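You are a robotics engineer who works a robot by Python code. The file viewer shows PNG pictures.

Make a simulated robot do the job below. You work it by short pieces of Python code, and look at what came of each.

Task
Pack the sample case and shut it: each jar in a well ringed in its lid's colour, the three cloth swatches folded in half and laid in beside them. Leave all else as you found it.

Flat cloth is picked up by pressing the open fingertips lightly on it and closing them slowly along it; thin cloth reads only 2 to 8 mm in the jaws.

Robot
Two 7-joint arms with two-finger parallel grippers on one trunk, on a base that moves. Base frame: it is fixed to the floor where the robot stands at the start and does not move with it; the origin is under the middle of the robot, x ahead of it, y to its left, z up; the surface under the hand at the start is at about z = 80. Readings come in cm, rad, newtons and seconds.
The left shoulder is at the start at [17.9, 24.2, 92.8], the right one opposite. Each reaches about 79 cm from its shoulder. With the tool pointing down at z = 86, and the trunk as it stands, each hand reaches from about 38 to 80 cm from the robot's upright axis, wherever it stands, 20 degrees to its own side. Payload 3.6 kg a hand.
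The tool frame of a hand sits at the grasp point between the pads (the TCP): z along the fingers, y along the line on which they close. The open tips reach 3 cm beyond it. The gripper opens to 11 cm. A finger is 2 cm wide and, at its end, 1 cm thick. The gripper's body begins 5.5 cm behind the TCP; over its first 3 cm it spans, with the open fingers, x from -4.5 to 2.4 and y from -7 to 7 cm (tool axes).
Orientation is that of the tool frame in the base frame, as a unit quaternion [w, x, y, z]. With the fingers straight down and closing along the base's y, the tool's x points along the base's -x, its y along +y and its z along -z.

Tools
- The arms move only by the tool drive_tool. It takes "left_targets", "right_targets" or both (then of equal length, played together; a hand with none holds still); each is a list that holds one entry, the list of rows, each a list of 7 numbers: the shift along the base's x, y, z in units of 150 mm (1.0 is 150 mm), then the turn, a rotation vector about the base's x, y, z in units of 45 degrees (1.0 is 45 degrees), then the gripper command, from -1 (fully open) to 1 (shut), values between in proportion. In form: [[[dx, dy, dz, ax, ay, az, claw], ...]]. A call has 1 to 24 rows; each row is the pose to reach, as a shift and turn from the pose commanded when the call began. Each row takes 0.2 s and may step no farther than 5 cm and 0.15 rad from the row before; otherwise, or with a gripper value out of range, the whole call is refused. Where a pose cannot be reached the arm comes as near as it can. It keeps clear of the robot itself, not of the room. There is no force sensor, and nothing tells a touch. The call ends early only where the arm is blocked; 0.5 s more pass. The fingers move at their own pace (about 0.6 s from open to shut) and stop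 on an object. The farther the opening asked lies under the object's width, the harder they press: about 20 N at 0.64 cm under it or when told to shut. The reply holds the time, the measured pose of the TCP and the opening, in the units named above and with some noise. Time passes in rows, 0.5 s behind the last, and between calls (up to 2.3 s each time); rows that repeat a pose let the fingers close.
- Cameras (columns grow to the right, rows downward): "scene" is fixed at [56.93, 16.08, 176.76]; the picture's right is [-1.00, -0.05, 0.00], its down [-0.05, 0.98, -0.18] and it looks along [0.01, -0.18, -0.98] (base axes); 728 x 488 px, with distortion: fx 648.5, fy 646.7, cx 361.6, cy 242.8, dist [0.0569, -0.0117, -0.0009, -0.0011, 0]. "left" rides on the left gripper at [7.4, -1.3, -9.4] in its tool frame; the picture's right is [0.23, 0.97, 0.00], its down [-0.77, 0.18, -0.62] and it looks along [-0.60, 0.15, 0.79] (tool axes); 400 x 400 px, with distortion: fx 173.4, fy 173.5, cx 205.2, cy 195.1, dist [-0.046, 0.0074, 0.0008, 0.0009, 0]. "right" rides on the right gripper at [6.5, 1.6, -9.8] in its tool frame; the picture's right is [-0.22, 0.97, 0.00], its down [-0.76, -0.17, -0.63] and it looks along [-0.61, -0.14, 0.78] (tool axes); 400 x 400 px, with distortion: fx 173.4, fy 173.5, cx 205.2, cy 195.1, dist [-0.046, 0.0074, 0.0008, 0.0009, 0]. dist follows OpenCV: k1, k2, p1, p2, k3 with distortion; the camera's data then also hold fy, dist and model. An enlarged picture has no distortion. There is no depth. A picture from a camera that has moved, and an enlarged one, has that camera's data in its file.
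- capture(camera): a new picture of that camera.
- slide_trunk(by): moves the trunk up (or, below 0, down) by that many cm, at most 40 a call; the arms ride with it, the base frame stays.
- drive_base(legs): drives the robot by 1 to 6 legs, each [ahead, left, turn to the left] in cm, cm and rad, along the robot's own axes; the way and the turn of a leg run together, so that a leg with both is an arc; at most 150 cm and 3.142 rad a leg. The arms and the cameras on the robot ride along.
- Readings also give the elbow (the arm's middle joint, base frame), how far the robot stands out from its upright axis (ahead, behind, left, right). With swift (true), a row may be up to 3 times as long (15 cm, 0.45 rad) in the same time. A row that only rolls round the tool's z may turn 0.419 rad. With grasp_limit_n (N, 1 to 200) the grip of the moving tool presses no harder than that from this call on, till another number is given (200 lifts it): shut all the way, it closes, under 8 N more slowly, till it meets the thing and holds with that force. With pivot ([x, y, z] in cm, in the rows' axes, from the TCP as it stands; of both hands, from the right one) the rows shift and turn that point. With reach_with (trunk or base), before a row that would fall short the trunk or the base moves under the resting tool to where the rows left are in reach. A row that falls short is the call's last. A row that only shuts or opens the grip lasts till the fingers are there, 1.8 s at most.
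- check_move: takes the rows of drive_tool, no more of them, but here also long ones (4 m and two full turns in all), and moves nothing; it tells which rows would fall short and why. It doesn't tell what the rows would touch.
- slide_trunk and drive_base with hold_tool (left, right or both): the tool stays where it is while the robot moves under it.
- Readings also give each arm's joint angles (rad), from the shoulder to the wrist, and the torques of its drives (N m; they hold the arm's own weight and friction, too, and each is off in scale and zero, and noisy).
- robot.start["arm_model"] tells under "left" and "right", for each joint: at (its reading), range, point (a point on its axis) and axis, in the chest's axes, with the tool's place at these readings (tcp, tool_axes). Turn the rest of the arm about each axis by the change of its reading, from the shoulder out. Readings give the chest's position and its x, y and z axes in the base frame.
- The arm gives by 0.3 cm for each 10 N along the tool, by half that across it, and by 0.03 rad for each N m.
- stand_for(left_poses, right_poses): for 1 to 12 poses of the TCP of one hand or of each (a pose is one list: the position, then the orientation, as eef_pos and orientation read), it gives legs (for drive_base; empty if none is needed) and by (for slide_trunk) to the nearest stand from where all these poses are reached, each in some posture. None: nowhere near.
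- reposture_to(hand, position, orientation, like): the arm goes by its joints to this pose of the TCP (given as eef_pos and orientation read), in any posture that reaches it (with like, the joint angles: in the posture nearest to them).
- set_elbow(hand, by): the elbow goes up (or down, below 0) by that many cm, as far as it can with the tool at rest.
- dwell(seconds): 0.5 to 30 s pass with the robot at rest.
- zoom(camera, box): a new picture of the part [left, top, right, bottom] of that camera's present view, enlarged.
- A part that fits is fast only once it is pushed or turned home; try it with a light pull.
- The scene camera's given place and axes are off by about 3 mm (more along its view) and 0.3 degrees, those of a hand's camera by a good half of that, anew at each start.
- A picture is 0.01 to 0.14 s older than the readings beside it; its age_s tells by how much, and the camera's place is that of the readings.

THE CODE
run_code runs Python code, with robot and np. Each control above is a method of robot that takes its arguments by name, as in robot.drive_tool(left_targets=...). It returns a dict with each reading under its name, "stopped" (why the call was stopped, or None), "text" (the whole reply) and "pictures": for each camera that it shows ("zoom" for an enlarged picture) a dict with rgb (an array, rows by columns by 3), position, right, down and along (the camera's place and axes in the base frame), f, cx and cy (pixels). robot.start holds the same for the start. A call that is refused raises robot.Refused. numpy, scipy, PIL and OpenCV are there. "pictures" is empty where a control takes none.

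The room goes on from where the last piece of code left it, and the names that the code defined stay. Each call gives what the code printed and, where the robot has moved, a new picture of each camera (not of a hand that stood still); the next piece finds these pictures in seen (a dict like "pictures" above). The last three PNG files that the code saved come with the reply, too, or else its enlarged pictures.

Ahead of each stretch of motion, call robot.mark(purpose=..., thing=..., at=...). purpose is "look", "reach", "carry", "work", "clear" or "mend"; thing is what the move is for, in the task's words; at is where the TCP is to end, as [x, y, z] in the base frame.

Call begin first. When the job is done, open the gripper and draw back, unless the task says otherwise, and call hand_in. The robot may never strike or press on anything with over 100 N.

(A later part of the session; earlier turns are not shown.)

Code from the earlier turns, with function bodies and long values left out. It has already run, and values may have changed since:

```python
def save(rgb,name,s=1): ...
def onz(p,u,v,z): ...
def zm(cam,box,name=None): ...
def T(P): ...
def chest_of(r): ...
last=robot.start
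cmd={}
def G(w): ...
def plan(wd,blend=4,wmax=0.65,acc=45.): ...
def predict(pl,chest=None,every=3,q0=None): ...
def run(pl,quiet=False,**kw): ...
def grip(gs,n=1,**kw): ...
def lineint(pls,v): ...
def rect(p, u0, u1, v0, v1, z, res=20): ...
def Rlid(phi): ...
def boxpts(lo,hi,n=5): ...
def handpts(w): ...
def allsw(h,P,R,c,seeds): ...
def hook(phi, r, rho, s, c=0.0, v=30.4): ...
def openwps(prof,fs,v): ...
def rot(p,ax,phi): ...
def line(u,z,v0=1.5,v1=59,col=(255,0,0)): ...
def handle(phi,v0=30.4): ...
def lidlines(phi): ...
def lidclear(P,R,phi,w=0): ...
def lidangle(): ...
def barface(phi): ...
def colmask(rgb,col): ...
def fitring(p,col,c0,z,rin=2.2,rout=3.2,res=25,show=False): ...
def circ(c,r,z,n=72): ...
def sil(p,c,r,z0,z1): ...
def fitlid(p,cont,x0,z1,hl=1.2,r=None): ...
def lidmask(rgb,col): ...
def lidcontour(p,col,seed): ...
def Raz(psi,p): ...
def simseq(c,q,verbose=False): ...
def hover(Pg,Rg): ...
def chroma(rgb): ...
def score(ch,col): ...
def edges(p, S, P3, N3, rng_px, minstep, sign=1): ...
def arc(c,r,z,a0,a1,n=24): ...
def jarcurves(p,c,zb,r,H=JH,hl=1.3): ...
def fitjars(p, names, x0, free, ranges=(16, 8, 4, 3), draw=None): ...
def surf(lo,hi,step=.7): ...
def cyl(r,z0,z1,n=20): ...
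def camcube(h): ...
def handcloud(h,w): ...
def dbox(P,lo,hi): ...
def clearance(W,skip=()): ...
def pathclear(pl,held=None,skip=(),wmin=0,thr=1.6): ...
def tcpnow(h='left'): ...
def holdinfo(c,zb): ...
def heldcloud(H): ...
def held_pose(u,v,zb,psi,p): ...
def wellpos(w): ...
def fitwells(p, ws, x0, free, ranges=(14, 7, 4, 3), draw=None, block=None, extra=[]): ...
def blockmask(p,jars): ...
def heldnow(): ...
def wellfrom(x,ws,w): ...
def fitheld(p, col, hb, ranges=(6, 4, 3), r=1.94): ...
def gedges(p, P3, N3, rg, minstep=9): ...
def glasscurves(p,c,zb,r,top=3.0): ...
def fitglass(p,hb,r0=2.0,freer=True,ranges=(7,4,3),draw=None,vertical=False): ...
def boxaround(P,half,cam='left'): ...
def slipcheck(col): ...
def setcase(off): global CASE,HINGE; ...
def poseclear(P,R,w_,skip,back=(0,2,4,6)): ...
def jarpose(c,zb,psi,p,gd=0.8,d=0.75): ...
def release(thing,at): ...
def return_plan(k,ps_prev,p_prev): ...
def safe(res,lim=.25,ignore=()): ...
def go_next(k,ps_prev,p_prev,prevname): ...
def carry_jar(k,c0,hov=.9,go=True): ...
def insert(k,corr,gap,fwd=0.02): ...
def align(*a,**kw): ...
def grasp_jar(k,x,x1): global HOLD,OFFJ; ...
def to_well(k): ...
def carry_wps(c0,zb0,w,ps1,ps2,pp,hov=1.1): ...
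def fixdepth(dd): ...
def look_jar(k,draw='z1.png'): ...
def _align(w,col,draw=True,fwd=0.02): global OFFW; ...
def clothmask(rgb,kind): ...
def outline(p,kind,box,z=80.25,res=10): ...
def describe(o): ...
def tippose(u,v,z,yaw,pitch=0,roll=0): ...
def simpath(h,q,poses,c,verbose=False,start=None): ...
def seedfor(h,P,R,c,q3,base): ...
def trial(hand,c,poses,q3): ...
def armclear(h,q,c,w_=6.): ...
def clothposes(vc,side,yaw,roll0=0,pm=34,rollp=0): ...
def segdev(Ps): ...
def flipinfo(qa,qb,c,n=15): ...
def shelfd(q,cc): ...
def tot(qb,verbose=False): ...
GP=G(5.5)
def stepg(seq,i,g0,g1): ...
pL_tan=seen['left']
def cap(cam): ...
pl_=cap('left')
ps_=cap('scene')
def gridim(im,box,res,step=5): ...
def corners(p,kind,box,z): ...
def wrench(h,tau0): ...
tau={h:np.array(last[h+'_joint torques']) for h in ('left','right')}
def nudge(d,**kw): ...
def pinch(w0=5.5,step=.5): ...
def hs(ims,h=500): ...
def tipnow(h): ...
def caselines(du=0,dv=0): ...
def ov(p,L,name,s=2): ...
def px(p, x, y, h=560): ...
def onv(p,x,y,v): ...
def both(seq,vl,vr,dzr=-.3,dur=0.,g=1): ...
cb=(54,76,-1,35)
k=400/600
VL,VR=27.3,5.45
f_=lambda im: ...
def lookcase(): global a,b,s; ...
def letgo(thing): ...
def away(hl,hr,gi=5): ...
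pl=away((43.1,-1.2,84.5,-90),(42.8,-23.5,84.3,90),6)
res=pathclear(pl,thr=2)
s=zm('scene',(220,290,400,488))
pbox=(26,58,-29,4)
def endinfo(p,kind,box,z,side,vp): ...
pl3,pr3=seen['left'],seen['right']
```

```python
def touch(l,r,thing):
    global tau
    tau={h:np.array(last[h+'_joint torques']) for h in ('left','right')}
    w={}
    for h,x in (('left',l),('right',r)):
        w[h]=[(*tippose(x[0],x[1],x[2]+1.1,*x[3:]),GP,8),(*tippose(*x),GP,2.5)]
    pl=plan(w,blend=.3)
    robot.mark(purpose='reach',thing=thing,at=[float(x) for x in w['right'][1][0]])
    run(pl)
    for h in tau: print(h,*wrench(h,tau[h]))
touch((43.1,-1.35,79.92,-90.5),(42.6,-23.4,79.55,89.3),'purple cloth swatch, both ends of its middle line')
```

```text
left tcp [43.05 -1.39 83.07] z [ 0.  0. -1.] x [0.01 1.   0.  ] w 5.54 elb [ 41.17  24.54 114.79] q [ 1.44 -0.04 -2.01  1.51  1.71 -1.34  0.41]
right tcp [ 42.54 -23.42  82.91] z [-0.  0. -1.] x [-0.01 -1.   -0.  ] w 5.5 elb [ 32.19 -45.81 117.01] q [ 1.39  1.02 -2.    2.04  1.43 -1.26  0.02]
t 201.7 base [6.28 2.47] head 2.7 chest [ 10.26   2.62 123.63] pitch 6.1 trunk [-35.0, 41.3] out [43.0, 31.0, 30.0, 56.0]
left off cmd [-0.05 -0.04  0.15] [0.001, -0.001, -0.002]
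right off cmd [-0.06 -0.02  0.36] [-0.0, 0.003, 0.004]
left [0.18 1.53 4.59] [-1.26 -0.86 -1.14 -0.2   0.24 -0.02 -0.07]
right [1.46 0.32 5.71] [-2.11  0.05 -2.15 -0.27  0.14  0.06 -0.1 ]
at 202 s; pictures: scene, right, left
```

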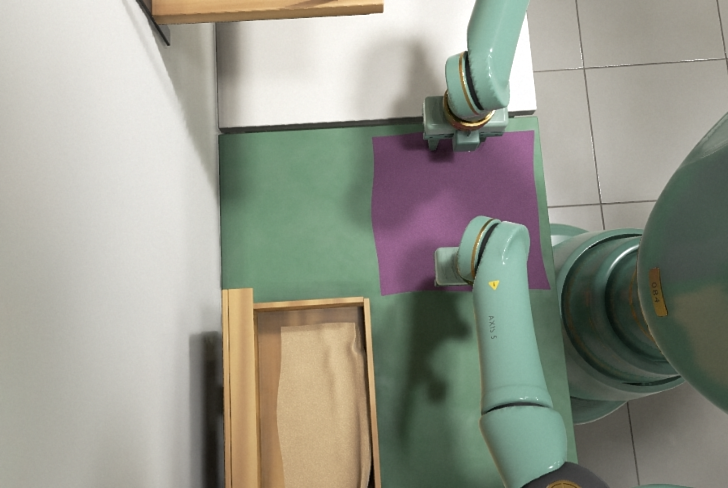

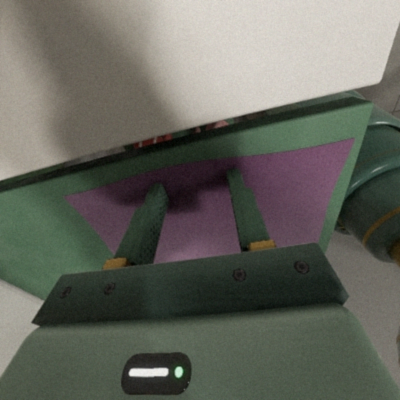

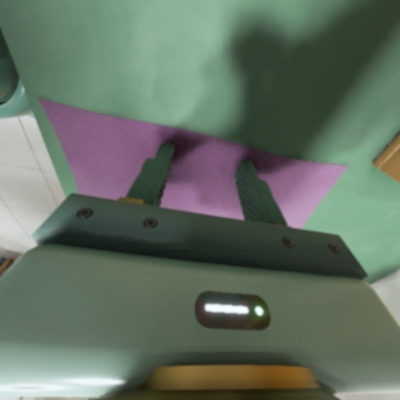

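```python
def pinch(dz={'left':0,'right':0},w0=5.5,step=.46):
    ws=list(np.arange(w0-step,0.25,-step))+[0];n=len(ws)
    pl={h:[(cmd[h][0]+[0,0,dz[h]*min(1,(i+1)/2)+.004*(i+1)*(-1)**i*0],cmd[h][1],G(w)) for i,w in enumerate(ws)] for h in ('left','right')}
    for h in pl: pl[h]=[(P+[0,0,.003*i],R,g) for i,(P,R,g) in enumerate(pl[h])]
    return run(pl,grasp_limit_n=200)
robot.mark(purpose='work',thing='purple cloth swatch: pinch up its middle line to fold it',at=[float(x) for x in cmd['right'][0]])
pinch({'left':-.1,'right':.06})
a=zm('left',(140,100,260,220));b=zm('right',(145,130,265,250));s=zm('scene',(360,110,570,310))
save(hs([f_(a['rgb']),f_(b['rgb']),s['rgb']],450),'u.png')
print('L');endinfo(seen['left'],'purple',pbox,79.85,1,-1.2);print('R');endinfo(seen['right'],'purple',pbox,79.9,-1,-23.5)
```

```text
left tcp [42.96 -1.44 83.08] z [ 0.  0. -1.] x [0.02 1.   0.  ] w 0.19 elb [ 41.16  24.42 114.81] q [ 1.44 -0.04 -2.01  1.51  1.71 -1.35  0.4 ]
right tcp [ 42.52 -23.36  82.88] z [-0. -0. -1.] x [-0.02 -1.    0.  ] w 0.22 elb [ 32.2  -45.71 116.99] q [ 1.39  1.02 -2.    2.05  1.43 -1.26  0.03]
t 206.7 base [6.28 2.47] head 2.7 chest [ 10.28   2.6  123.6 ] pitch 6.1 trunk [-35.0, 41.3] out [43.0, 31.0, 30.0, 56.0]
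left off cmd [-0.14 -0.09  0.23] [0.003, 0.0, -0.007]
right off cmd [-0.08  0.04  0.24] [-0.003, 0.003, -0.003]
L
  far [55.3   0.75] near [30.55  0.95] len 24.75 mid 42.92 yaw -0.5
   v -0.2: u 30.75..55.40 mid 43.08 len 24.65
   v -1.2: u 30.95..55.40 mid 43.17 len 24.45
   v -3.2: u 31.20..55.30 mid 43.25 len 24.10
   v -5.2: u 31.40..55.40 mid 43.40 len 24.00
   edge at mid: v 0.75
R
  far [ 54.8 -25. ] near [ 30.05 -24.7 ] len 24.75 mid 42.42 yaw -0.7
   v -24.5: u 30.00..54.85 mid 42.42 len 24.85
   v -23.5: u 30.10..54.85 mid 42.48 len 24.75
   v -21.5: u 30.45..54.75 mid 42.60 len 24.30
   v -19.5: u 30.70..54.80 mid 42.75 len 24.10
   edge at mid: v -25.55
at 207 s; pictures: scene, right, left, u.png
```

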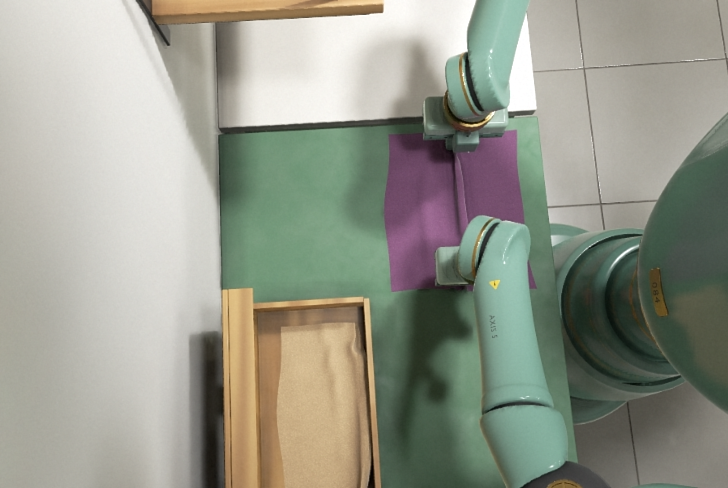

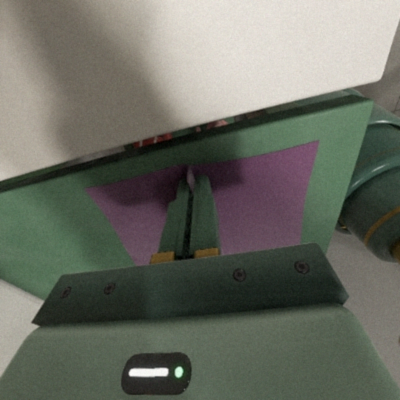

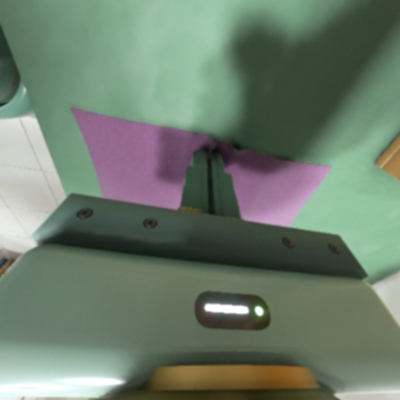

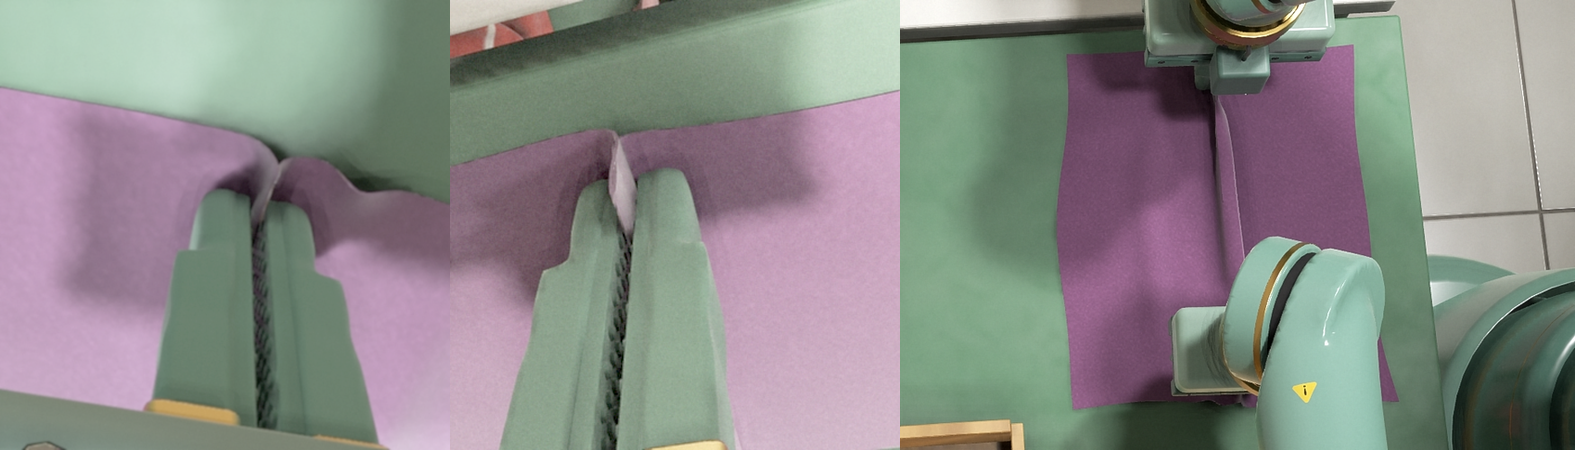

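```python
print('L');endinfo(seen['left'],'purple',pbox,79.85,1,-1.2);print('R');endinfo(seen['right'],'purple',pbox,79.9,-1,-23.5)
print(tipnow('left'),tipnow('right'))
```

```text
L
  far [42.7  0.6] near [32.6   0.75] len 10.10 mid 37.65 yaw -0.9
   v -0.2: u 32.75..42.95 mid 37.85 len 10.20
   v -1.2: u 32.95..41.60 mid 37.28 len 8.65
   v -3.2: u 33.35..41.25 mid 37.30 len 7.90
   v -5.2: u 33.55..41.25 mid 37.40 len 7.70
   edge at mid: v 0.65
R
  far [ 42.5  -25.15] near [ 32.65 -24.9 ] len 9.85 mid 37.58 yaw -1.5
   v -24.5: u 32.70..42.55 mid 37.62 len 9.85
   v -23.5: u 32.75..41.25 mid 37.00 len 8.50
   v -21.5: u 33.00..41.30 mid 37.15 len 8.30
   v -19.5: u 33.15..41.30 mid 37.22 len 8.15
   edge at mid: v -24.80
[43.1  -1.35 79.85] [ 42.6  -23.4   79.64]
at 207 s; pictures: none, as the robot has not moved
```

```python
for h,side in (('left',1),('right',-1)):
    o=outline(seen[h],'purple',(45,58,-29,4),79.9,20);print(h,o[np.argmax(o@(1,side*1.5))])
sc=seen['scene'];o=outline(sc,'purple',(45,58,-29,4),80.2,20);print(o[np.argmax(o@(1,1.5))],o[np.argmax(o@(1,-1.5))])
o=outline(ps_,'purple',(45,58,-29,4),80.2,20);print(o[np.argmax(o@(1,1.5))],o[np.argmax(o@(1,-1.5))])
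```

```text
left [53.75  0.3 ]
right [ 52.25 -25.35]
[53.15 -0.1 ] [ 52.1 -24.5]
[54.8   0.35] [ 54.7 -24.2]
at 207 s; pictures: none, as the robot has not moved
```

```python
def carry_plan(vl0,vr0,ul0,ur0,dzr,ztouch,yl=-90,yr=90,VL=27.3,VR=5.45):
    w={}
    for h,v0,u0,v1,yaw0,yaw,dz,du in (('left',vl0,ul0,VL,yl,-90,0,0),('right',vr0,ur0,VR,yr,90,dzr,.1)):
        w[h]=[(*tippose(u0,v0,83+min(0,max(dz,-.3)),yaw0),1,5),(*tippose(u0+.6,v0+.03*(v1-v0),92+dz,yaw,2),1,10),(*tippose(48+du,v0+.88*(v1-v0),97+dz*.5,yaw,12),1,17),(*tippose(56+du,v1,97.3+dz*.5,yaw,26),1,15),
              (*tippose(65.5+du,v1,97+dz*.5,yaw,41),1,13),(*tippose(70.9+du,v1,93.2+dz,yaw,46),1,8),(*tippose(71.0+du,v1,ztouch+dz,yaw,46),1,4)]
    return plan(w,blend=3)
pl=carry_plan(-1.4,-23.3,43.05,42.55,-.9,90.3)
predict(pl);res=pathclear(pl,thr=3);safe(res,1.2,ignore=[('l.fin','table'),('r.fin','table')])
d=[np.linalg.norm((a_[0]+3*a_[1][:,2])-(b_[0]+3*b_[1][:,2])) for a_,b_ in zip(pl['left'],pl['right'])];print(min(d),max(d))
robot.mark(purpose='carry',thing='purple cloth swatch, folded, into the case',at=[float(x) for x in tippose(61.5,VR,83.5,90,20)[0]])
run(pl)
a=zm('left',(110,60,270,220));b=zm('right',(160,80,310,230));s=zm('scene',(220,290,400,488))
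save(hs([f_(a['rgb']),f_(b['rgb'])],600),'u.png');save(gridim(rect(s,*cb,81.3,22),cb,22),'v.png')
```

```text
left 30 rows; elbow vmax 50.6, min margin 0.34, max err 0.01 end q [ 1.48  0.67 -1.86  1.52  0.79 -0.91  0.05] elb [ 35.77  45.15 117.53]
right 30 rows; elbow vmax -18.3, min margin 0.25, max err 0.02 end q [ 1.49  0.03 -1.95  1.18  0.98 -1.23  0.44] elb [ 43.8  -18.32 116.59]
near: r.fin-table -0.2@0, l.fin-table 0.0@0, r.fin-lid 2.1@27, l.body-lid 2.1@25, l.fin-lid 2.2@27, r.body-lid 2.5@25, r.fin-rside 2.7@29, r.fin-back 2.9@29
21.85486215925417 22.022746714525628
left tcp [68.83 27.34 92.29] z [ 0.72  0.   -0.7 ] x [-0.  1.  0.] w 0.19 elb [ 35.84  45.22 117.6 ] q [ 1.49  0.67 -1.87  1.52  0.78 -0.91  0.06]
right tcp [68.91  5.48 91.57] z [ 0.72 -0.   -0.69] x [-0. -1.  0.] w 0.22 elb [ 43.87 -18.42 116.59] q [ 1.49  0.04 -1.95  1.19  0.97 -1.24  0.45]
t 215.0 base [6.28 2.47] head 2.7 chest [ 10.39   2.62 123.62] pitch 6.2 trunk [-35.0, 41.3] out [66.0, 31.0, 48.0, 30.0]
left off cmd [-0.02  0.04 -0.09] [0.0, 0.002, 0.0]
right off cmd [-0.03  0.03  0.09] [-0.003, -0.002, -0.001]
at 215 s; pictures: scene, right, left, u.png, v.png
```

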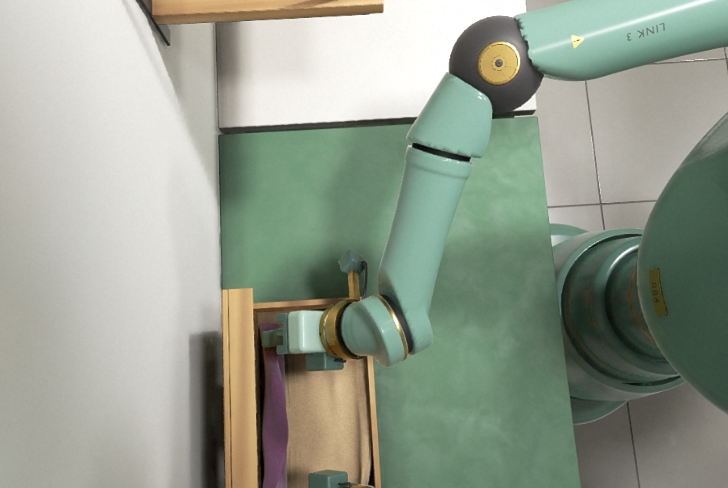

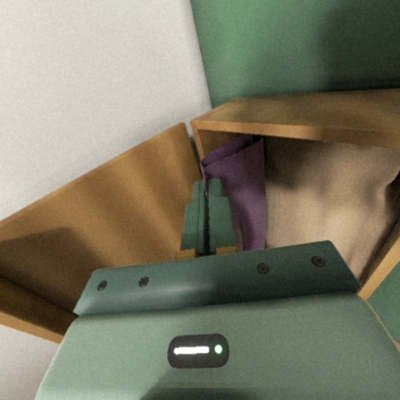

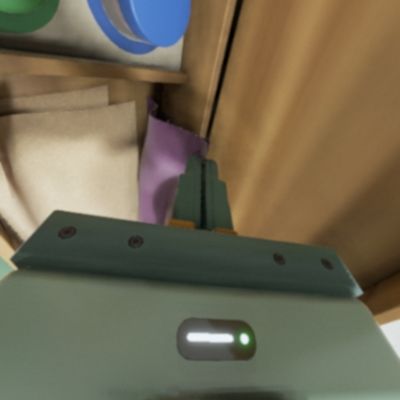

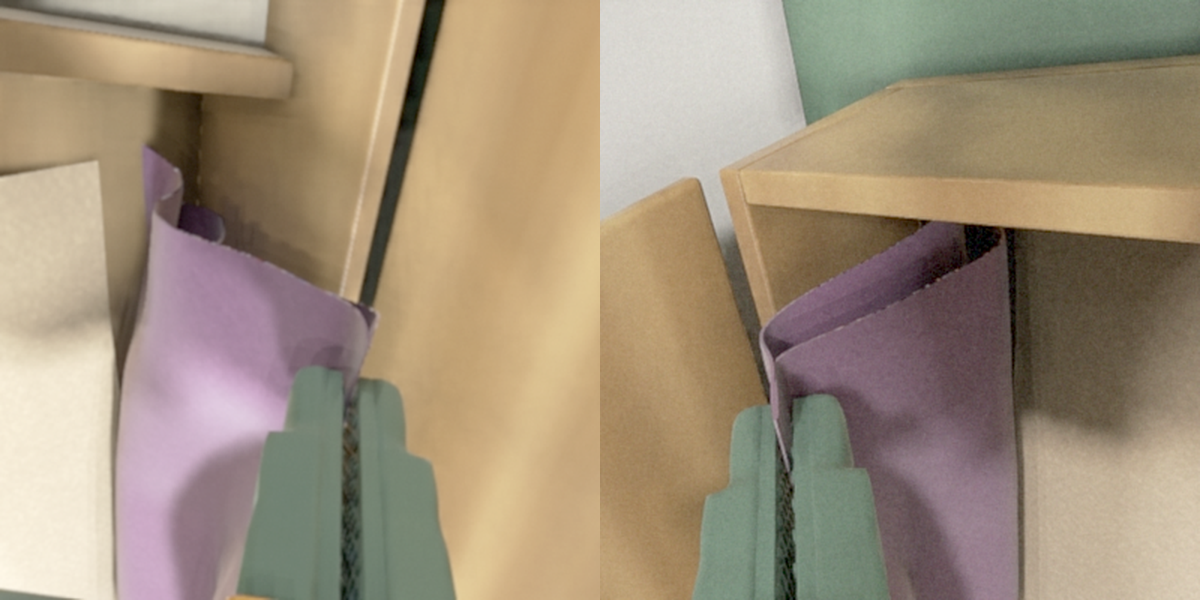

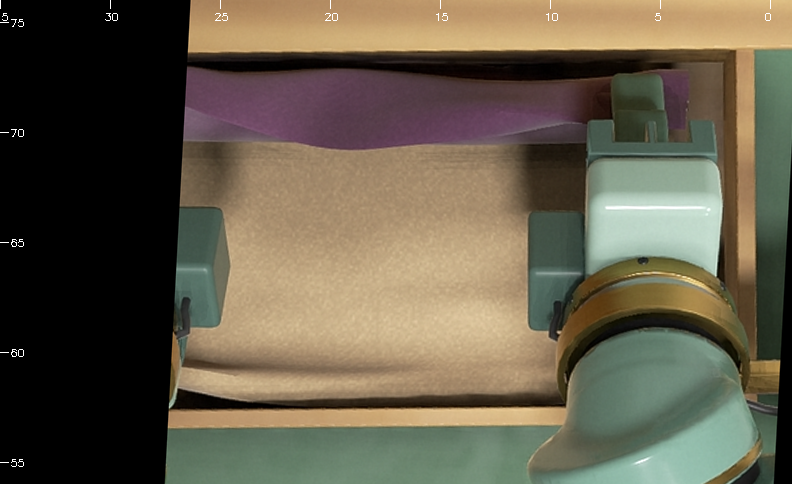

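```python
a2=zm('left',(130,85,200,155));b2=zm('right',(220,115,290,185))
g_=lambda im:np.clip((im/255.)**.45*255,0,255).astype(np.uint8)
save(hs([g_(a2['rgb']),g_(b2['rgb'])],650),'u.png')
for nm,(x,y) in (('front corner',(145,145)),('front curl',(181,180)),('front knee',(152,215)),('back corner',(190,206)),('back curl',(222,228))):
    print(nm,[T(onz(a,x*k,y*k,z)).round(1).tolist() for z in (81,82,83)])
```

```text
front corner [[71.6, 30.4, 81.0], [71.0, 30.6, 82.0], [70.4, 30.9, 83.0]]
front curl [[72.8, 29.5, 81.0], [72.1, 29.8, 82.0], [71.4, 30.1, 83.0]]
front knee [[71.9, 28.6, 81.0], [71.2, 28.9, 82.0], [70.6, 29.3, 83.0]]
back corner [[73.2, 28.8, 81.0], [72.5, 29.1, 82.0], [71.7, 29.5, 83.0]]
back curl [[74.4, 28.1, 81.0], [73.7, 28.5, 82.0], [72.9, 28.9, 83.0]]
at 215 s; pictures: u.png
```

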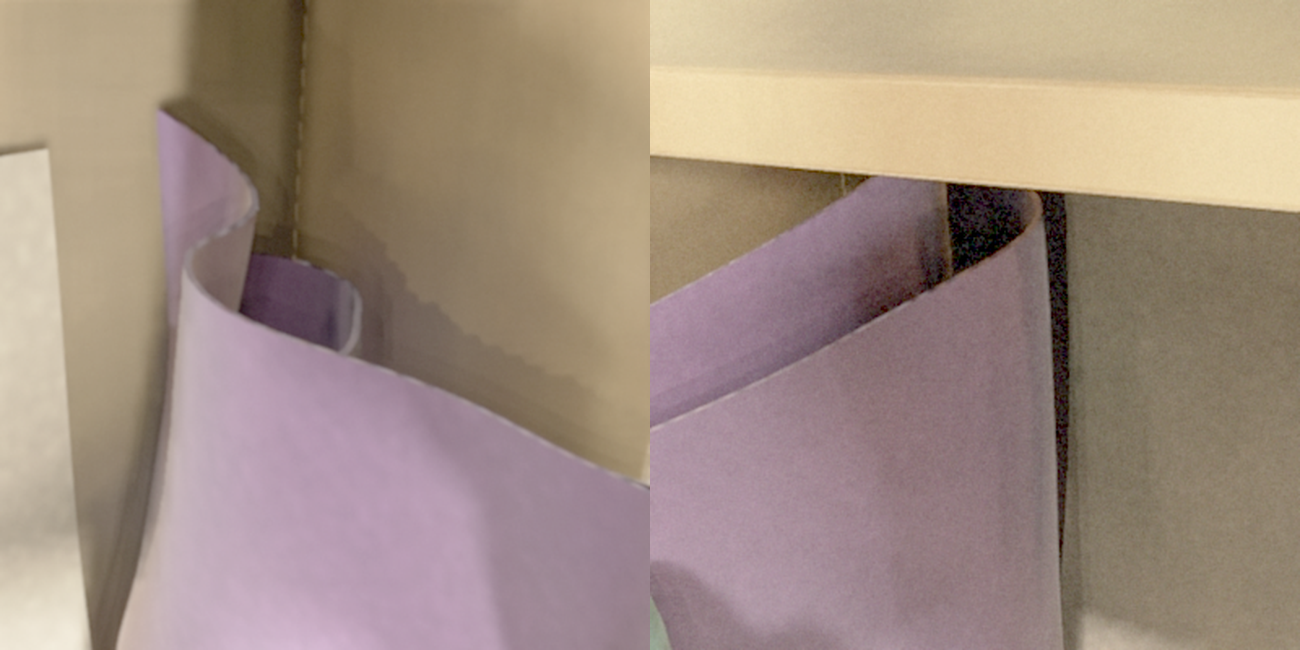

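```python
pl=plan(both([(68.2,90.3,41,6),(65.4,87.7,33,6),(62.9,85.2,24,5),(61.7,84.2,19,4)],VL,VR,dzr=-.9,dur=.1),blend=1.5)
res=pathclear(pl,thr=1.5,wmin=1.2);safe(res,.4)
run(pl);lookcase()
```

```text
near: r.fin-front 1.0@10
left tcp [60.75 27.33 86.98] z [ 0.32 -0.   -0.95] x [-0.  1. -0.] w 0.19 elb [ 36.23  44.98 118.91] q [ 1.54  0.65 -1.98  1.54  1.42 -1.04 -0.22]
right tcp [60.81  5.49 86.22] z [ 0.32  0.   -0.95] x [-0. -1. -0.] w 0.22 elb [ 43.52 -18.96 115.1 ] q [ 1.43  0.06 -1.87  1.2   1.46 -1.31  0.2 ]
t 218.0 base [6.28 2.47] head 2.7 chest [ 10.34   2.61 123.73] pitch 6.1 trunk [-35.0, 41.3] out [59.0, 31.0, 48.0, 30.0]
left off cmd [ 0.02  0.03 -0.06] [-0.001, 0.002, 0.0]
right off cmd [-0.02  0.04  0.08] [0.002, 0.002, -0.002]
at 218 s; pictures: scene, right, left, u.png, v.png
```

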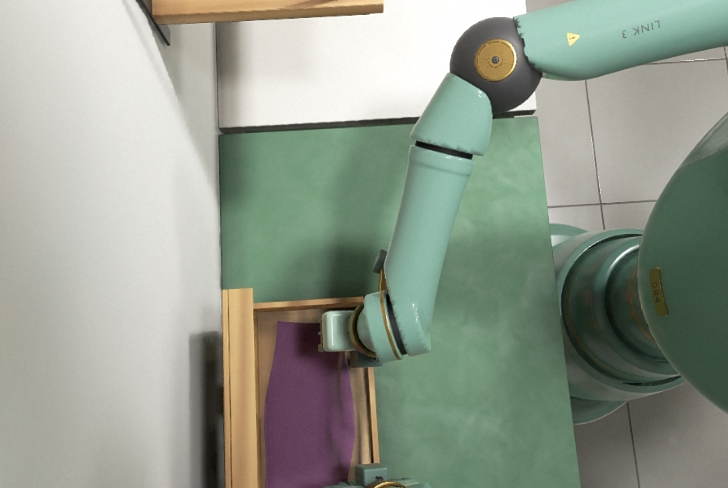

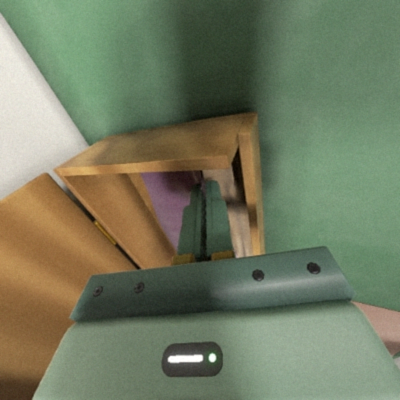

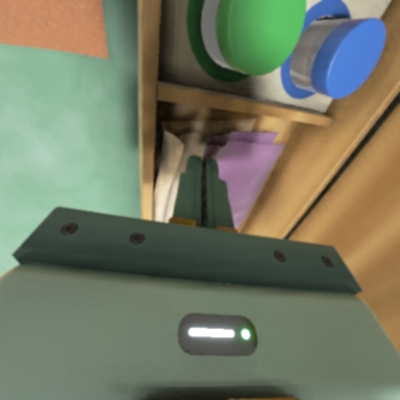

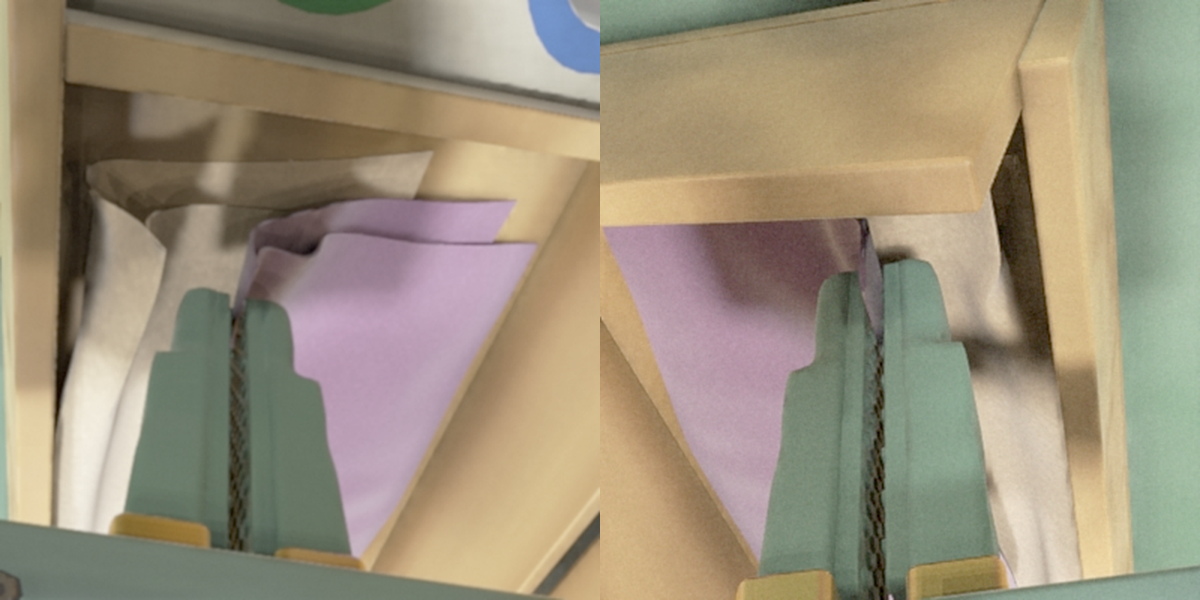

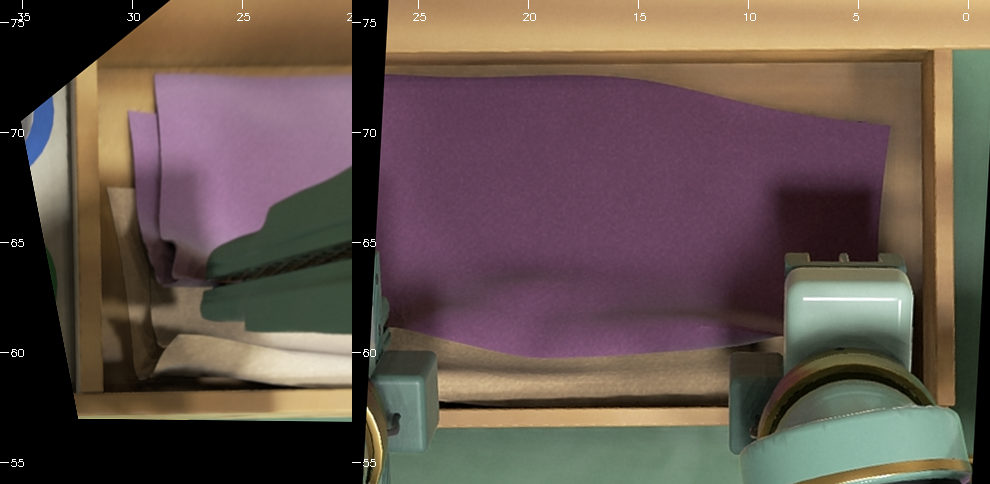

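```python
rbox=(26,58,28,60)
print('L');endinfo(pl_,'red',(26,58,28,42),79.85,-1,35)
save(np.hstack([gridim(rect(p,*rbox,79.9,14),rbox,14) for p in (pL_tan,pl_)]),'v.png')
c=chest_of(last);q0=np.array(last['left_joint angles'])
for roll in (0,10,20):
  for zt in (88,):
    poses=[tippose(59.5,27.3,87.5,-90,18),tippose(53,29,89.5,-90,10,roll*.3),tippose(43,34,85,-90,0,roll),tippose(42.3,34.8,80,-90,0,roll),tippose(42.6,7,80,-90,0,roll)]
    print(roll,simpath('left',q0,poses,c,True,start=tcpnow('left'))[1])
```

```text
L
  far [54.55 33.2 ] near [29.7 33.1] len 24.85 mid 42.12 yaw 0.2
   v 34.0: u 29.75..54.65 mid 42.20 len 24.90
   v 35.0: u 29.85..54.55 mid 42.20 len 24.70
   v 37.0: u 38.25..54.60 mid 46.42 len 16.35
   v 39.0: u 46.70..54.70 mid 50.70 len 8.00
   edge at mid: v 32.45
    l 0 [ 1.62  0.72 -1.99  1.69  1.47 -1.13 -0.16] [ 35.23  46.66 120.99]
    l 1 [ 1.71  0.85 -2.02  1.88  1.64 -1.26 -0.14] [ 32.63  49.59 123.  ]
    l 2 [ 1.65  1.05 -2.12  2.03  1.63 -1.26 -0.21] [ 27.35  53.56 121.51]
    l 3 [ 1.52  1.02 -2.13  1.94  1.5  -1.14 -0.25] [ 27.77  53.02 119.18]
    l 4 [ 1.45  0.22 -2.03  1.75  1.6  -1.33  0.41] [ 40.74  32.67 115.25]
0 m 0.43 j(3, 3) ev 54 d 44 q6 1.1
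    l 0 [ 1.62  0.72 -1.99  1.69  1.47 -1.13 -0.16] [ 35.23  46.66 120.99]
    l 1 [ 1.72  0.81 -2.04  1.88  1.63 -1.31 -0.09] [ 33.37  48.87 123.26]
    l 2 [ 1.69  0.93 -2.18  2.05  1.6  -1.42  0.02] [ 30.58  51.34 122.02]
    l 3 [ 1.56  0.9  -2.2   1.96  1.46 -1.31 -0.  ] [ 30.78  50.85 119.28]
    l 4 [ 1.47  0.09 -2.06  1.65  1.74 -1.5   0.5 ] [ 41.37  28.49 115.66]
10 m 0.37 j(3, 3) ev 51 d 45 q6 1.1
    l 0 [ 1.62  0.72 -1.99  1.69  1.47 -1.13 -0.16] [ 35.23  46.66 120.99]
    l 1 [ 1.73  0.78 -2.06  1.88  1.63 -1.36 -0.04] [ 34.12  48.09 123.5 ]
    l 2 [ 1.71  0.78 -2.25  2.03  1.63 -1.57  0.23] [ 33.94  48.26 122.45]
    l 3 [ 1.58  0.76 -2.26  1.94  1.49 -1.48  0.21] [ 33.95  47.84 119.26]
    l 4 [ 1.47 -0.05 -2.11  1.52  1.89 -1.67  0.56] [ 41.29  24.22 115.64]
20 m 0.30 j(3, 3) ev 48 d 48 q6 1.1
at 218 s; pictures: v.png
```

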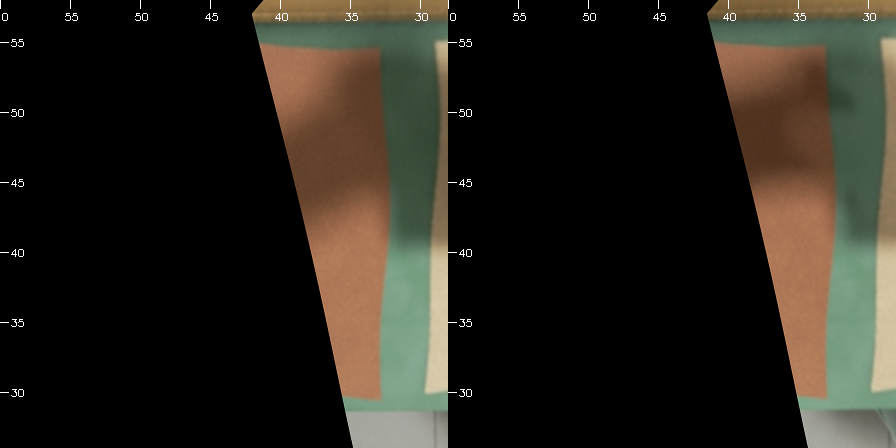

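```python
pl=plan({'left':[(*tippose(60.8,VL,84.1,-90,17),1,3)],'right':[(*tippose(61.65,VR,83.25,90,18),1,3)]})
res=pathclear(pl,thr=1.5,wmin=1.2);safe(res,.4);run(pl,quiet=True)
letgo('purple cloth swatch, now in the case')
w={}
P,R,g=cmd['left'];w['left']=[(P-3.2*R[:,2],R,g,6),(*tippose(53,29,89,-90,9,3),g,14),(*tippose(43,34.3,86,-90,0,8),g,14),(*tippose(42.2,35,82.5,-90,0,6),g,8)]
P,R,g=cmd['right'];w['right']=[(P-3.2*R[:,2],R,g,6),(*tippose(54,3,89.5,90,10),g,16),(*tippose(45,-9,88.5,90,1),g,18),(*tippose(43,-13,87,90,0),g,12)]
pl=plan(w,blend=3);pl['left']=stepg(pl['left'],6,G(1.2),-1.);pl['right']=stepg(pl['right'],6,G(1.2),GP)
predict(pl);res=pathclear(pl,thr=2.5);safe(res,.4)
robot.mark(purpose='reach',thing='red-brown cloth swatch, to slide it away from the wall',at=[float(x) for x in tippose(42.2,35,80.1,-90)[0]])
run(pl)
s=zm('scene',(220,290,400,488));save(gridim(rect(s,54,76,-1,28,81.8,24),(54,76,-1,28),24),'v.png')
```

```text
near: r.fin-front 0.9@1, l.fin-front 1.2@1
left 13 rows; elbow vmax 52.6, min margin 0.39, max err 0.02 end q [ 1.61  0.99 -2.17  2.02  1.52 -1.3  -0.09] elb [ 28.78  52.56 120.62]
right 13 rows; elbow vmax -19.2, min margin 0.37, max err 0.01 end q [ 1.56  0.75 -1.95  2.14  1.65 -1.46  0.36] elb [ 38.62 -39.63 119.47]
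near: r.fin-front 1.0@0, l.fin-front 1.2@1, r.fin-rside 1.3@4, r.fin-floor 2.1@0, l.fin-table 2.3@12
left tcp [42.16 34.74 85.46] z [-0.    0.1  -0.99] x [0.01 0.99 0.1 ] w 10.99 elb [ 28.7   52.63 120.61] q [ 1.61  1.   -2.17  2.02  1.53 -1.3  -0.1 ]
right tcp [ 42.96 -12.99  90.08] z [ 0.    0.01 -1.  ] x [ 0.   -1.   -0.01] w 5.54 elb [ 38.68 -39.69 119.69] q [ 1.57  0.76 -1.97  2.15  1.65 -1.45  0.36]
t 222.8 base [6.28 2.47] head 2.7 chest [ 10.38   2.62 123.58] pitch 6.2 trunk [-35.0, 41.3] out [44.0, 31.0, 56.0, 50.0]
left off cmd [-0.04  0.06 -0.02] [-0.003, 0.003, -0.005]
right off cmd [-0.04  0.01  0.08] [0.006, 0.0, 0.0]
at 223 s; pictures: scene, right, left, v.png
```

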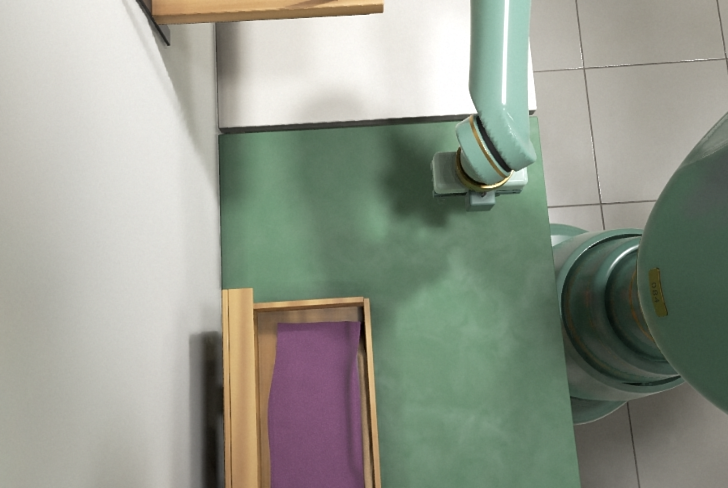

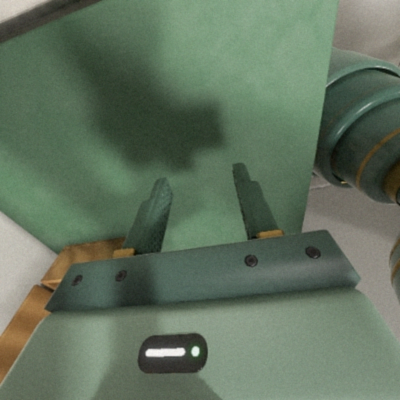

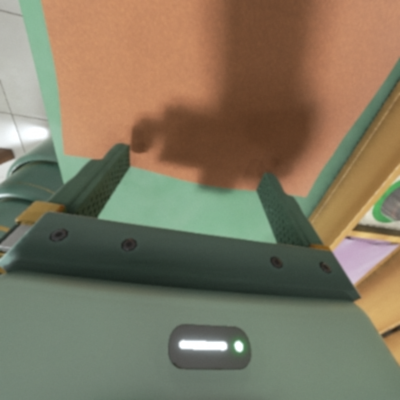

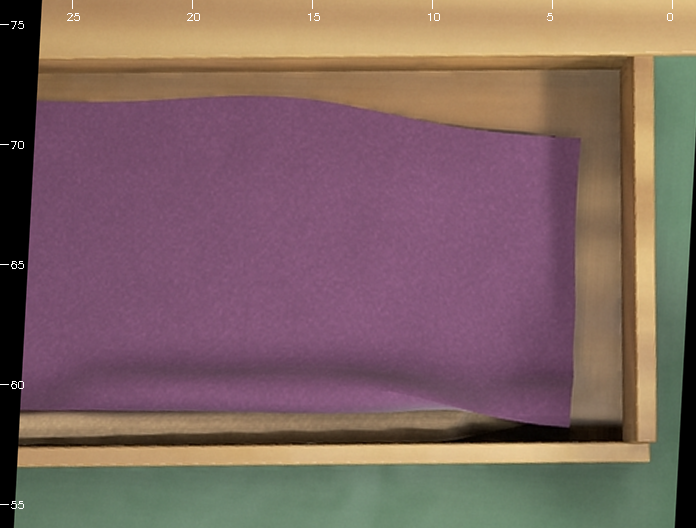

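```python
tau={'left':np.array(last['left_joint torques'])}
endinfo(seen['left'],'red',(26,58,28,48),79.85,-1,35)
pl=plan({'left':[(*tippose(42.2,35.1,81,-90,0,4.5),-1,6),(*tippose(42.2,35.1,79.95,-90,0,4),-1,2.5)]},blend=.3);predict(pl)
run(pl);print(*wrench('left',tau['left']))
```

```text
far [54.35 33.4 ] near [29.8 33.2] len 24.55 mid 42.08 yaw 0.5
   v 34.0: u 29.85..54.45 mid 42.15 len 24.60
   v 35.0: u 29.95..54.40 mid 42.17 len 24.45
   v 37.0: u 30.15..54.45 mid 42.30 len 24.30
   v 39.0: u 30.30..54.65 mid 42.48 len 24.35
   edge at mid: v 32.60
left 4 rows; elbow vmax 52.6, min margin 0.40, max err 0.02 end q [ 1.55  0.99 -2.16  1.96  1.47 -1.21 -0.15] elb [ 28.73  52.45 119.22]
left tcp [42.17 34.92 83.21] z [-0.    0.08 -1.  ] x [0.01 1.   0.08] w 10.99 elb [ 28.67  52.44 119.41] q [ 1.55  0.99 -2.16  1.96  1.48 -1.22 -0.15]
right tcp [ 42.91 -12.99  90.11] z [ 0.  0. -1.] x [ 0. -1. -0.] w 5.54 elb [ 38.68 -39.69 119.69] q [ 1.57  0.75 -1.97  2.15  1.65 -1.45  0.36]
t 223.9 base [6.28 2.47] head 2.7 chest [ 10.28   2.55 123.63] pitch 6.1 trunk [-35.0, 41.3] out [44.0, 31.0, 56.0, 50.0]
left off cmd [-0.03  0.03  0.27] [0.005, 0.004, -0.005]
[-3.33  2.2  13.55] [-2.86 -1.33 -1.46 -0.92 -0.26  0.51  0.1 ]
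at 224 s; pictures: scene, left
```

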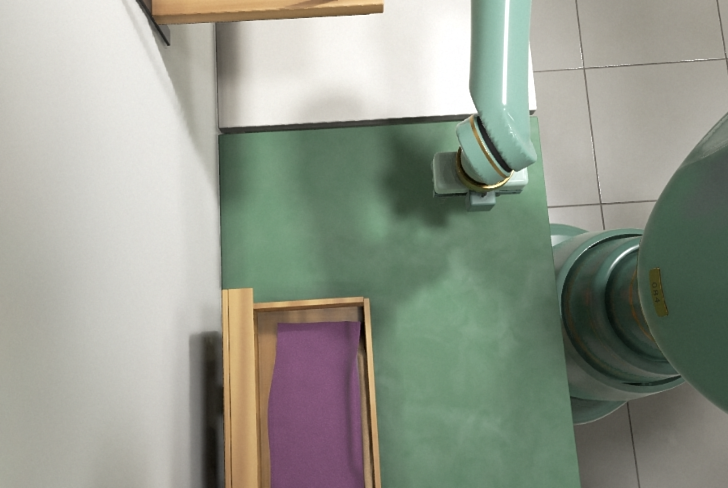

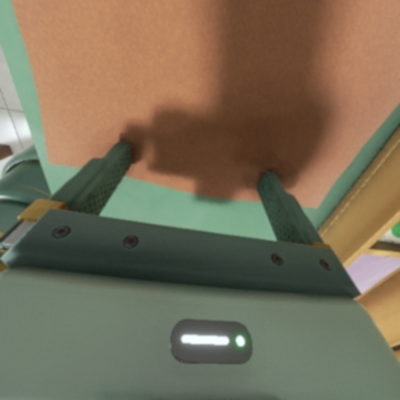

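```python
pl=plan({'left':[(*tippose(42.3,27.1,79.93,-90,-.25,1.5),-1,7)]})
robot.mark(purpose='work',thing='red-brown cloth swatch: slide it away from the wall, in front of the case',at=[float(x) for x in tippose(42.6,7.7,80.1,-90)[0]])
run(pl);print(*wrench('left',tau['left']))
```

```text
left tcp [42.39 27.22 83.17] z [-0.    0.03 -1.  ] x [0.01 1.   0.03] w 10.99 elb [ 33.1   48.63 118.41] q [ 1.52  0.8  -2.14  1.98  1.49 -1.23  0.05]
right tcp [ 42.95 -12.97  90.09] z [ 0.  0. -1.] x [ 0. -1. -0.] w 5.54 elb [ 38.67 -39.66 119.8 ] q [ 1.57  0.75 -1.97  2.15  1.65 -1.45  0.36]
t 225.7 base [6.28 2.47] head 2.7 chest [ 10.31   2.61 123.7 ] pitch 6.1 trunk [-35.0, 41.3] out [44.0, 31.0, 52.0, 50.0]
left off cmd [0.08 0.19 0.24] [0.008, 0.0, -0.006]
[0.39 4.15 5.95] [-2.03 -1.48 -0.57  0.77  0.31  1.11  0.14]
at 226 s; pictures: scene, left
```

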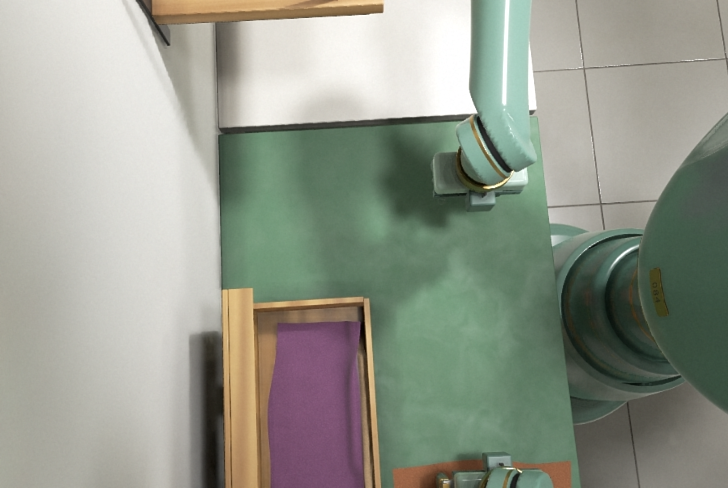

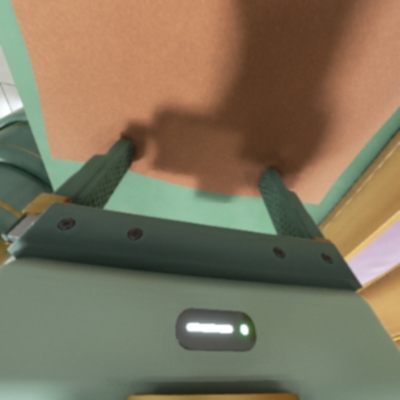

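```python
pl=plan({'left':[(*tippose(42.45,7.5,79.88,-90,-.25,0),-1,10)]})
run(pl,quiet=True)
w={'left':[(*tippose(42.45,7.7,82.2,-90),-1,6),(*tippose(42.7,20,84.8,-90),-1,16),(*tippose(42.8,27.6,84.5,-90),-1,12)],
   'right':[(*tippose(43,-12.9,87,90),GP,6),(*tippose(42.8,-1.7,85.6,90),GP,16),(*tippose(42.6,5.7,84.3,90),GP,12)]}
pl=plan(w,blend=1.5);pl['left']=stepg(pl['left'],4,-1.,GP)
predict(pl);print(min(np.linalg.norm(a_[0]-b_[0]) for a_,b_ in zip(pl['left'],pl['right'])))
robot.mark(purpose='reach',thing='red-brown cloth swatch, both ends of its middle line',at=[float(x) for x in tippose(42.6,5.7,79.8,90)[0]])
run(pl);
```

```text
left 11 rows; elbow vmax 50.3, min margin 0.45, max err 0.02 end q [ 1.62  0.88 -2.1   2.06  1.6  -1.29  0.01] elb [ 31.69  50.3  120.61]
right 11 rows; elbow vmax -21.4, min margin 0.37, max err 0.02 end q [ 1.48  0.14 -1.91  1.73  1.73 -1.48  0.58] elb [ 43.89 -21.45 116.28]
21.171731054478347
left tcp [42.74 27.6  87.44] z [ 0.  0. -1.] x [0. 1. 0.] w 5.52 elb [ 31.57  50.42 120.51] q [ 1.61  0.88 -2.09  2.06  1.59 -1.29  0.01]
right tcp [42.57  5.72 87.43] z [-0. -0. -1.] x [-0. -1.  0.] w 5.54 elb [ 43.96 -21.43 116.4 ] q [ 1.48  0.13 -1.92  1.74  1.73 -1.48  0.59]
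t 230.9 base [6.28 2.47] head 2.7 chest [ 10.34   2.65 123.64] pitch 6.1 trunk [-35.0, 41.3] out [44.0, 31.0, 54.0, 31.0]
left off cmd [-0.06 -0.   -0.06] [0.0, 0.0, -0.001]
right off cmd [-0.03  0.02  0.13] [-0.003, -0.0, -0.003]
at 231 s; pictures: scene, right, left
```

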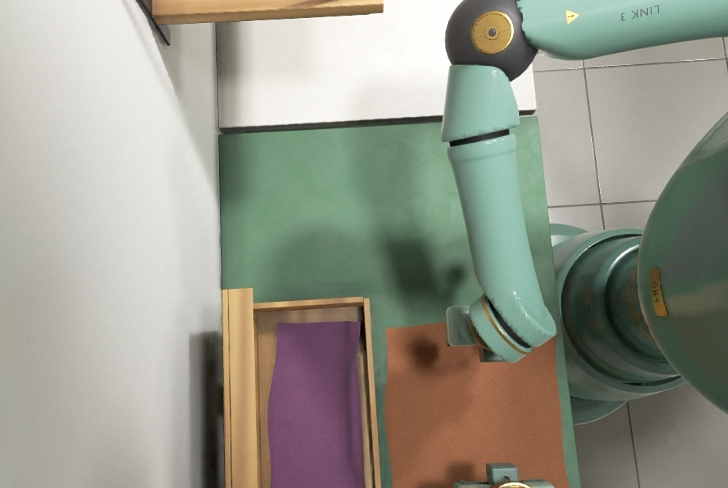

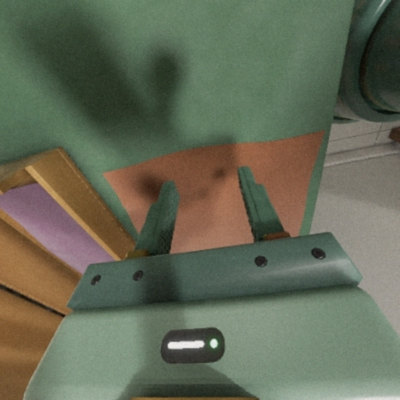

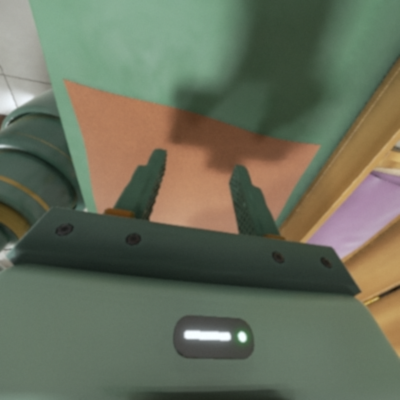

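```python
box=(26,58,0,34)
print('L');endinfo(seen['left'],'red',(26,56.3,0,34),79.85,1,28);print('R');endinfo(seen['right'],'red',(26,56.3,0,34),80.0,-1,6)
save(np.hstack([gridim(rect(p,*box,z,14),box,14) for p,z in ((seen['left'],79.85),(seen['right'],80.),(seen['scene'],80.2))]),'v.png')
```

```text
L
  far [54.7 30.4] near [30.2  30.85] len 24.50 mid 42.45 yaw -1.1
   v 29.0: u 30.45..54.85 mid 42.65 len 24.40
   v 28.0: u 30.60..54.85 mid 42.72 len 24.25
   v 26.0: u 30.85..54.85 mid 42.85 len 24.00
   v 24.0: u 30.95..55.00 mid 42.97 len 24.05
   edge at mid: v 30.50
R
  far [54.8  4.6] near [30.35  5.25] len 24.46 mid 42.57 yaw -1.5
   v 5.0: u 36.65..54.90 mid 45.77 len 18.25
   v 6.0: u 30.40..54.85 mid 42.62 len 24.45
   v 8.0: u 30.65..54.90 mid 42.77 len 24.25
   v 10.0: u 31.00..55.00 mid 43.00 len 24.00
   edge at mid: v 4.20
at 231 s; pictures: v.png
```

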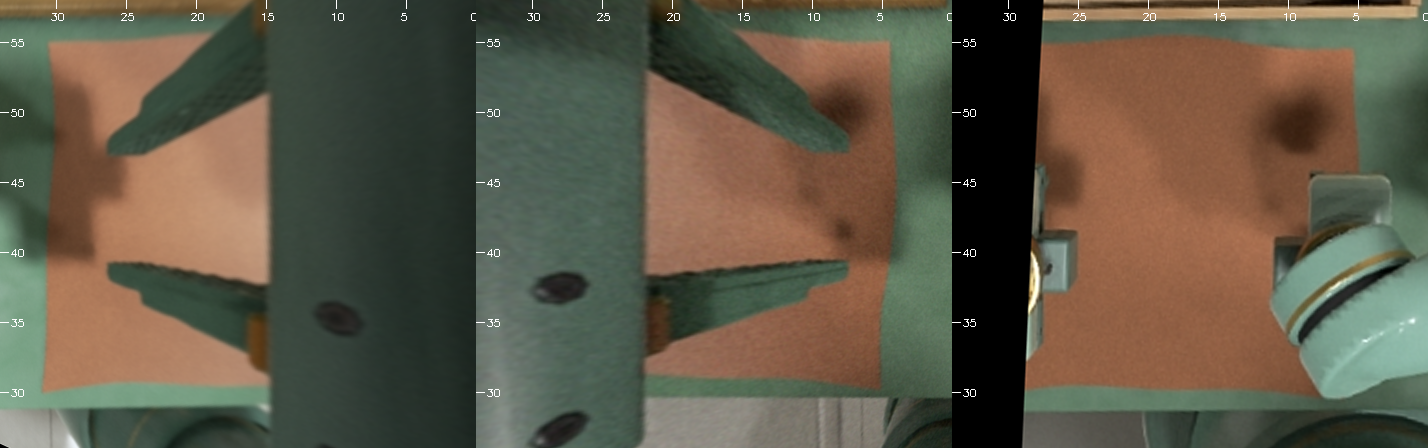

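```python
touch((42.8,28.45,79.88,-91,-.35),(42.75,6.3,79.58,89),'red-brown cloth swatch, both ends of its middle line')
```

```text
left tcp [42.74 28.47 83.16] z [-0.  0. -1.] x [0.02 1.   0.  ] w 5.52 elb [ 31.62  49.9  118.1 ] q [ 1.5   0.86 -2.1   1.96  1.5  -1.21 -0.06]
right tcp [42.76  6.32 82.78] z [-0. -0. -1.] x [-0.02 -1.    0.  ] w 5.54 elb [ 42.98 -20.23 113.19] q [ 1.38  0.09 -1.94  1.61  1.64 -1.42  0.53]
t 232.5 base [6.28 2.47] head 2.7 chest [ 10.27   2.6  123.66] pitch 6.1 trunk [-35.0, 41.3] out [43.0, 31.0, 53.0, 31.0]
left off cmd [-0.08  0.02  0.28] [0.003, -0.003, -0.004]
right off cmd [0.01 0.02 0.2 ] [-0.003, -0.0, 0.002]
left [ 0.27 -0.53  5.04] [-1.63  0.35 -1.56 -0.36 -0.3   0.27  0.02]
right [1.67 0.04 2.63] [-0.89 -0.97 -1.87  0.54  0.04  0.01  0.06]
at 233 s; pictures: scene, right, left
```

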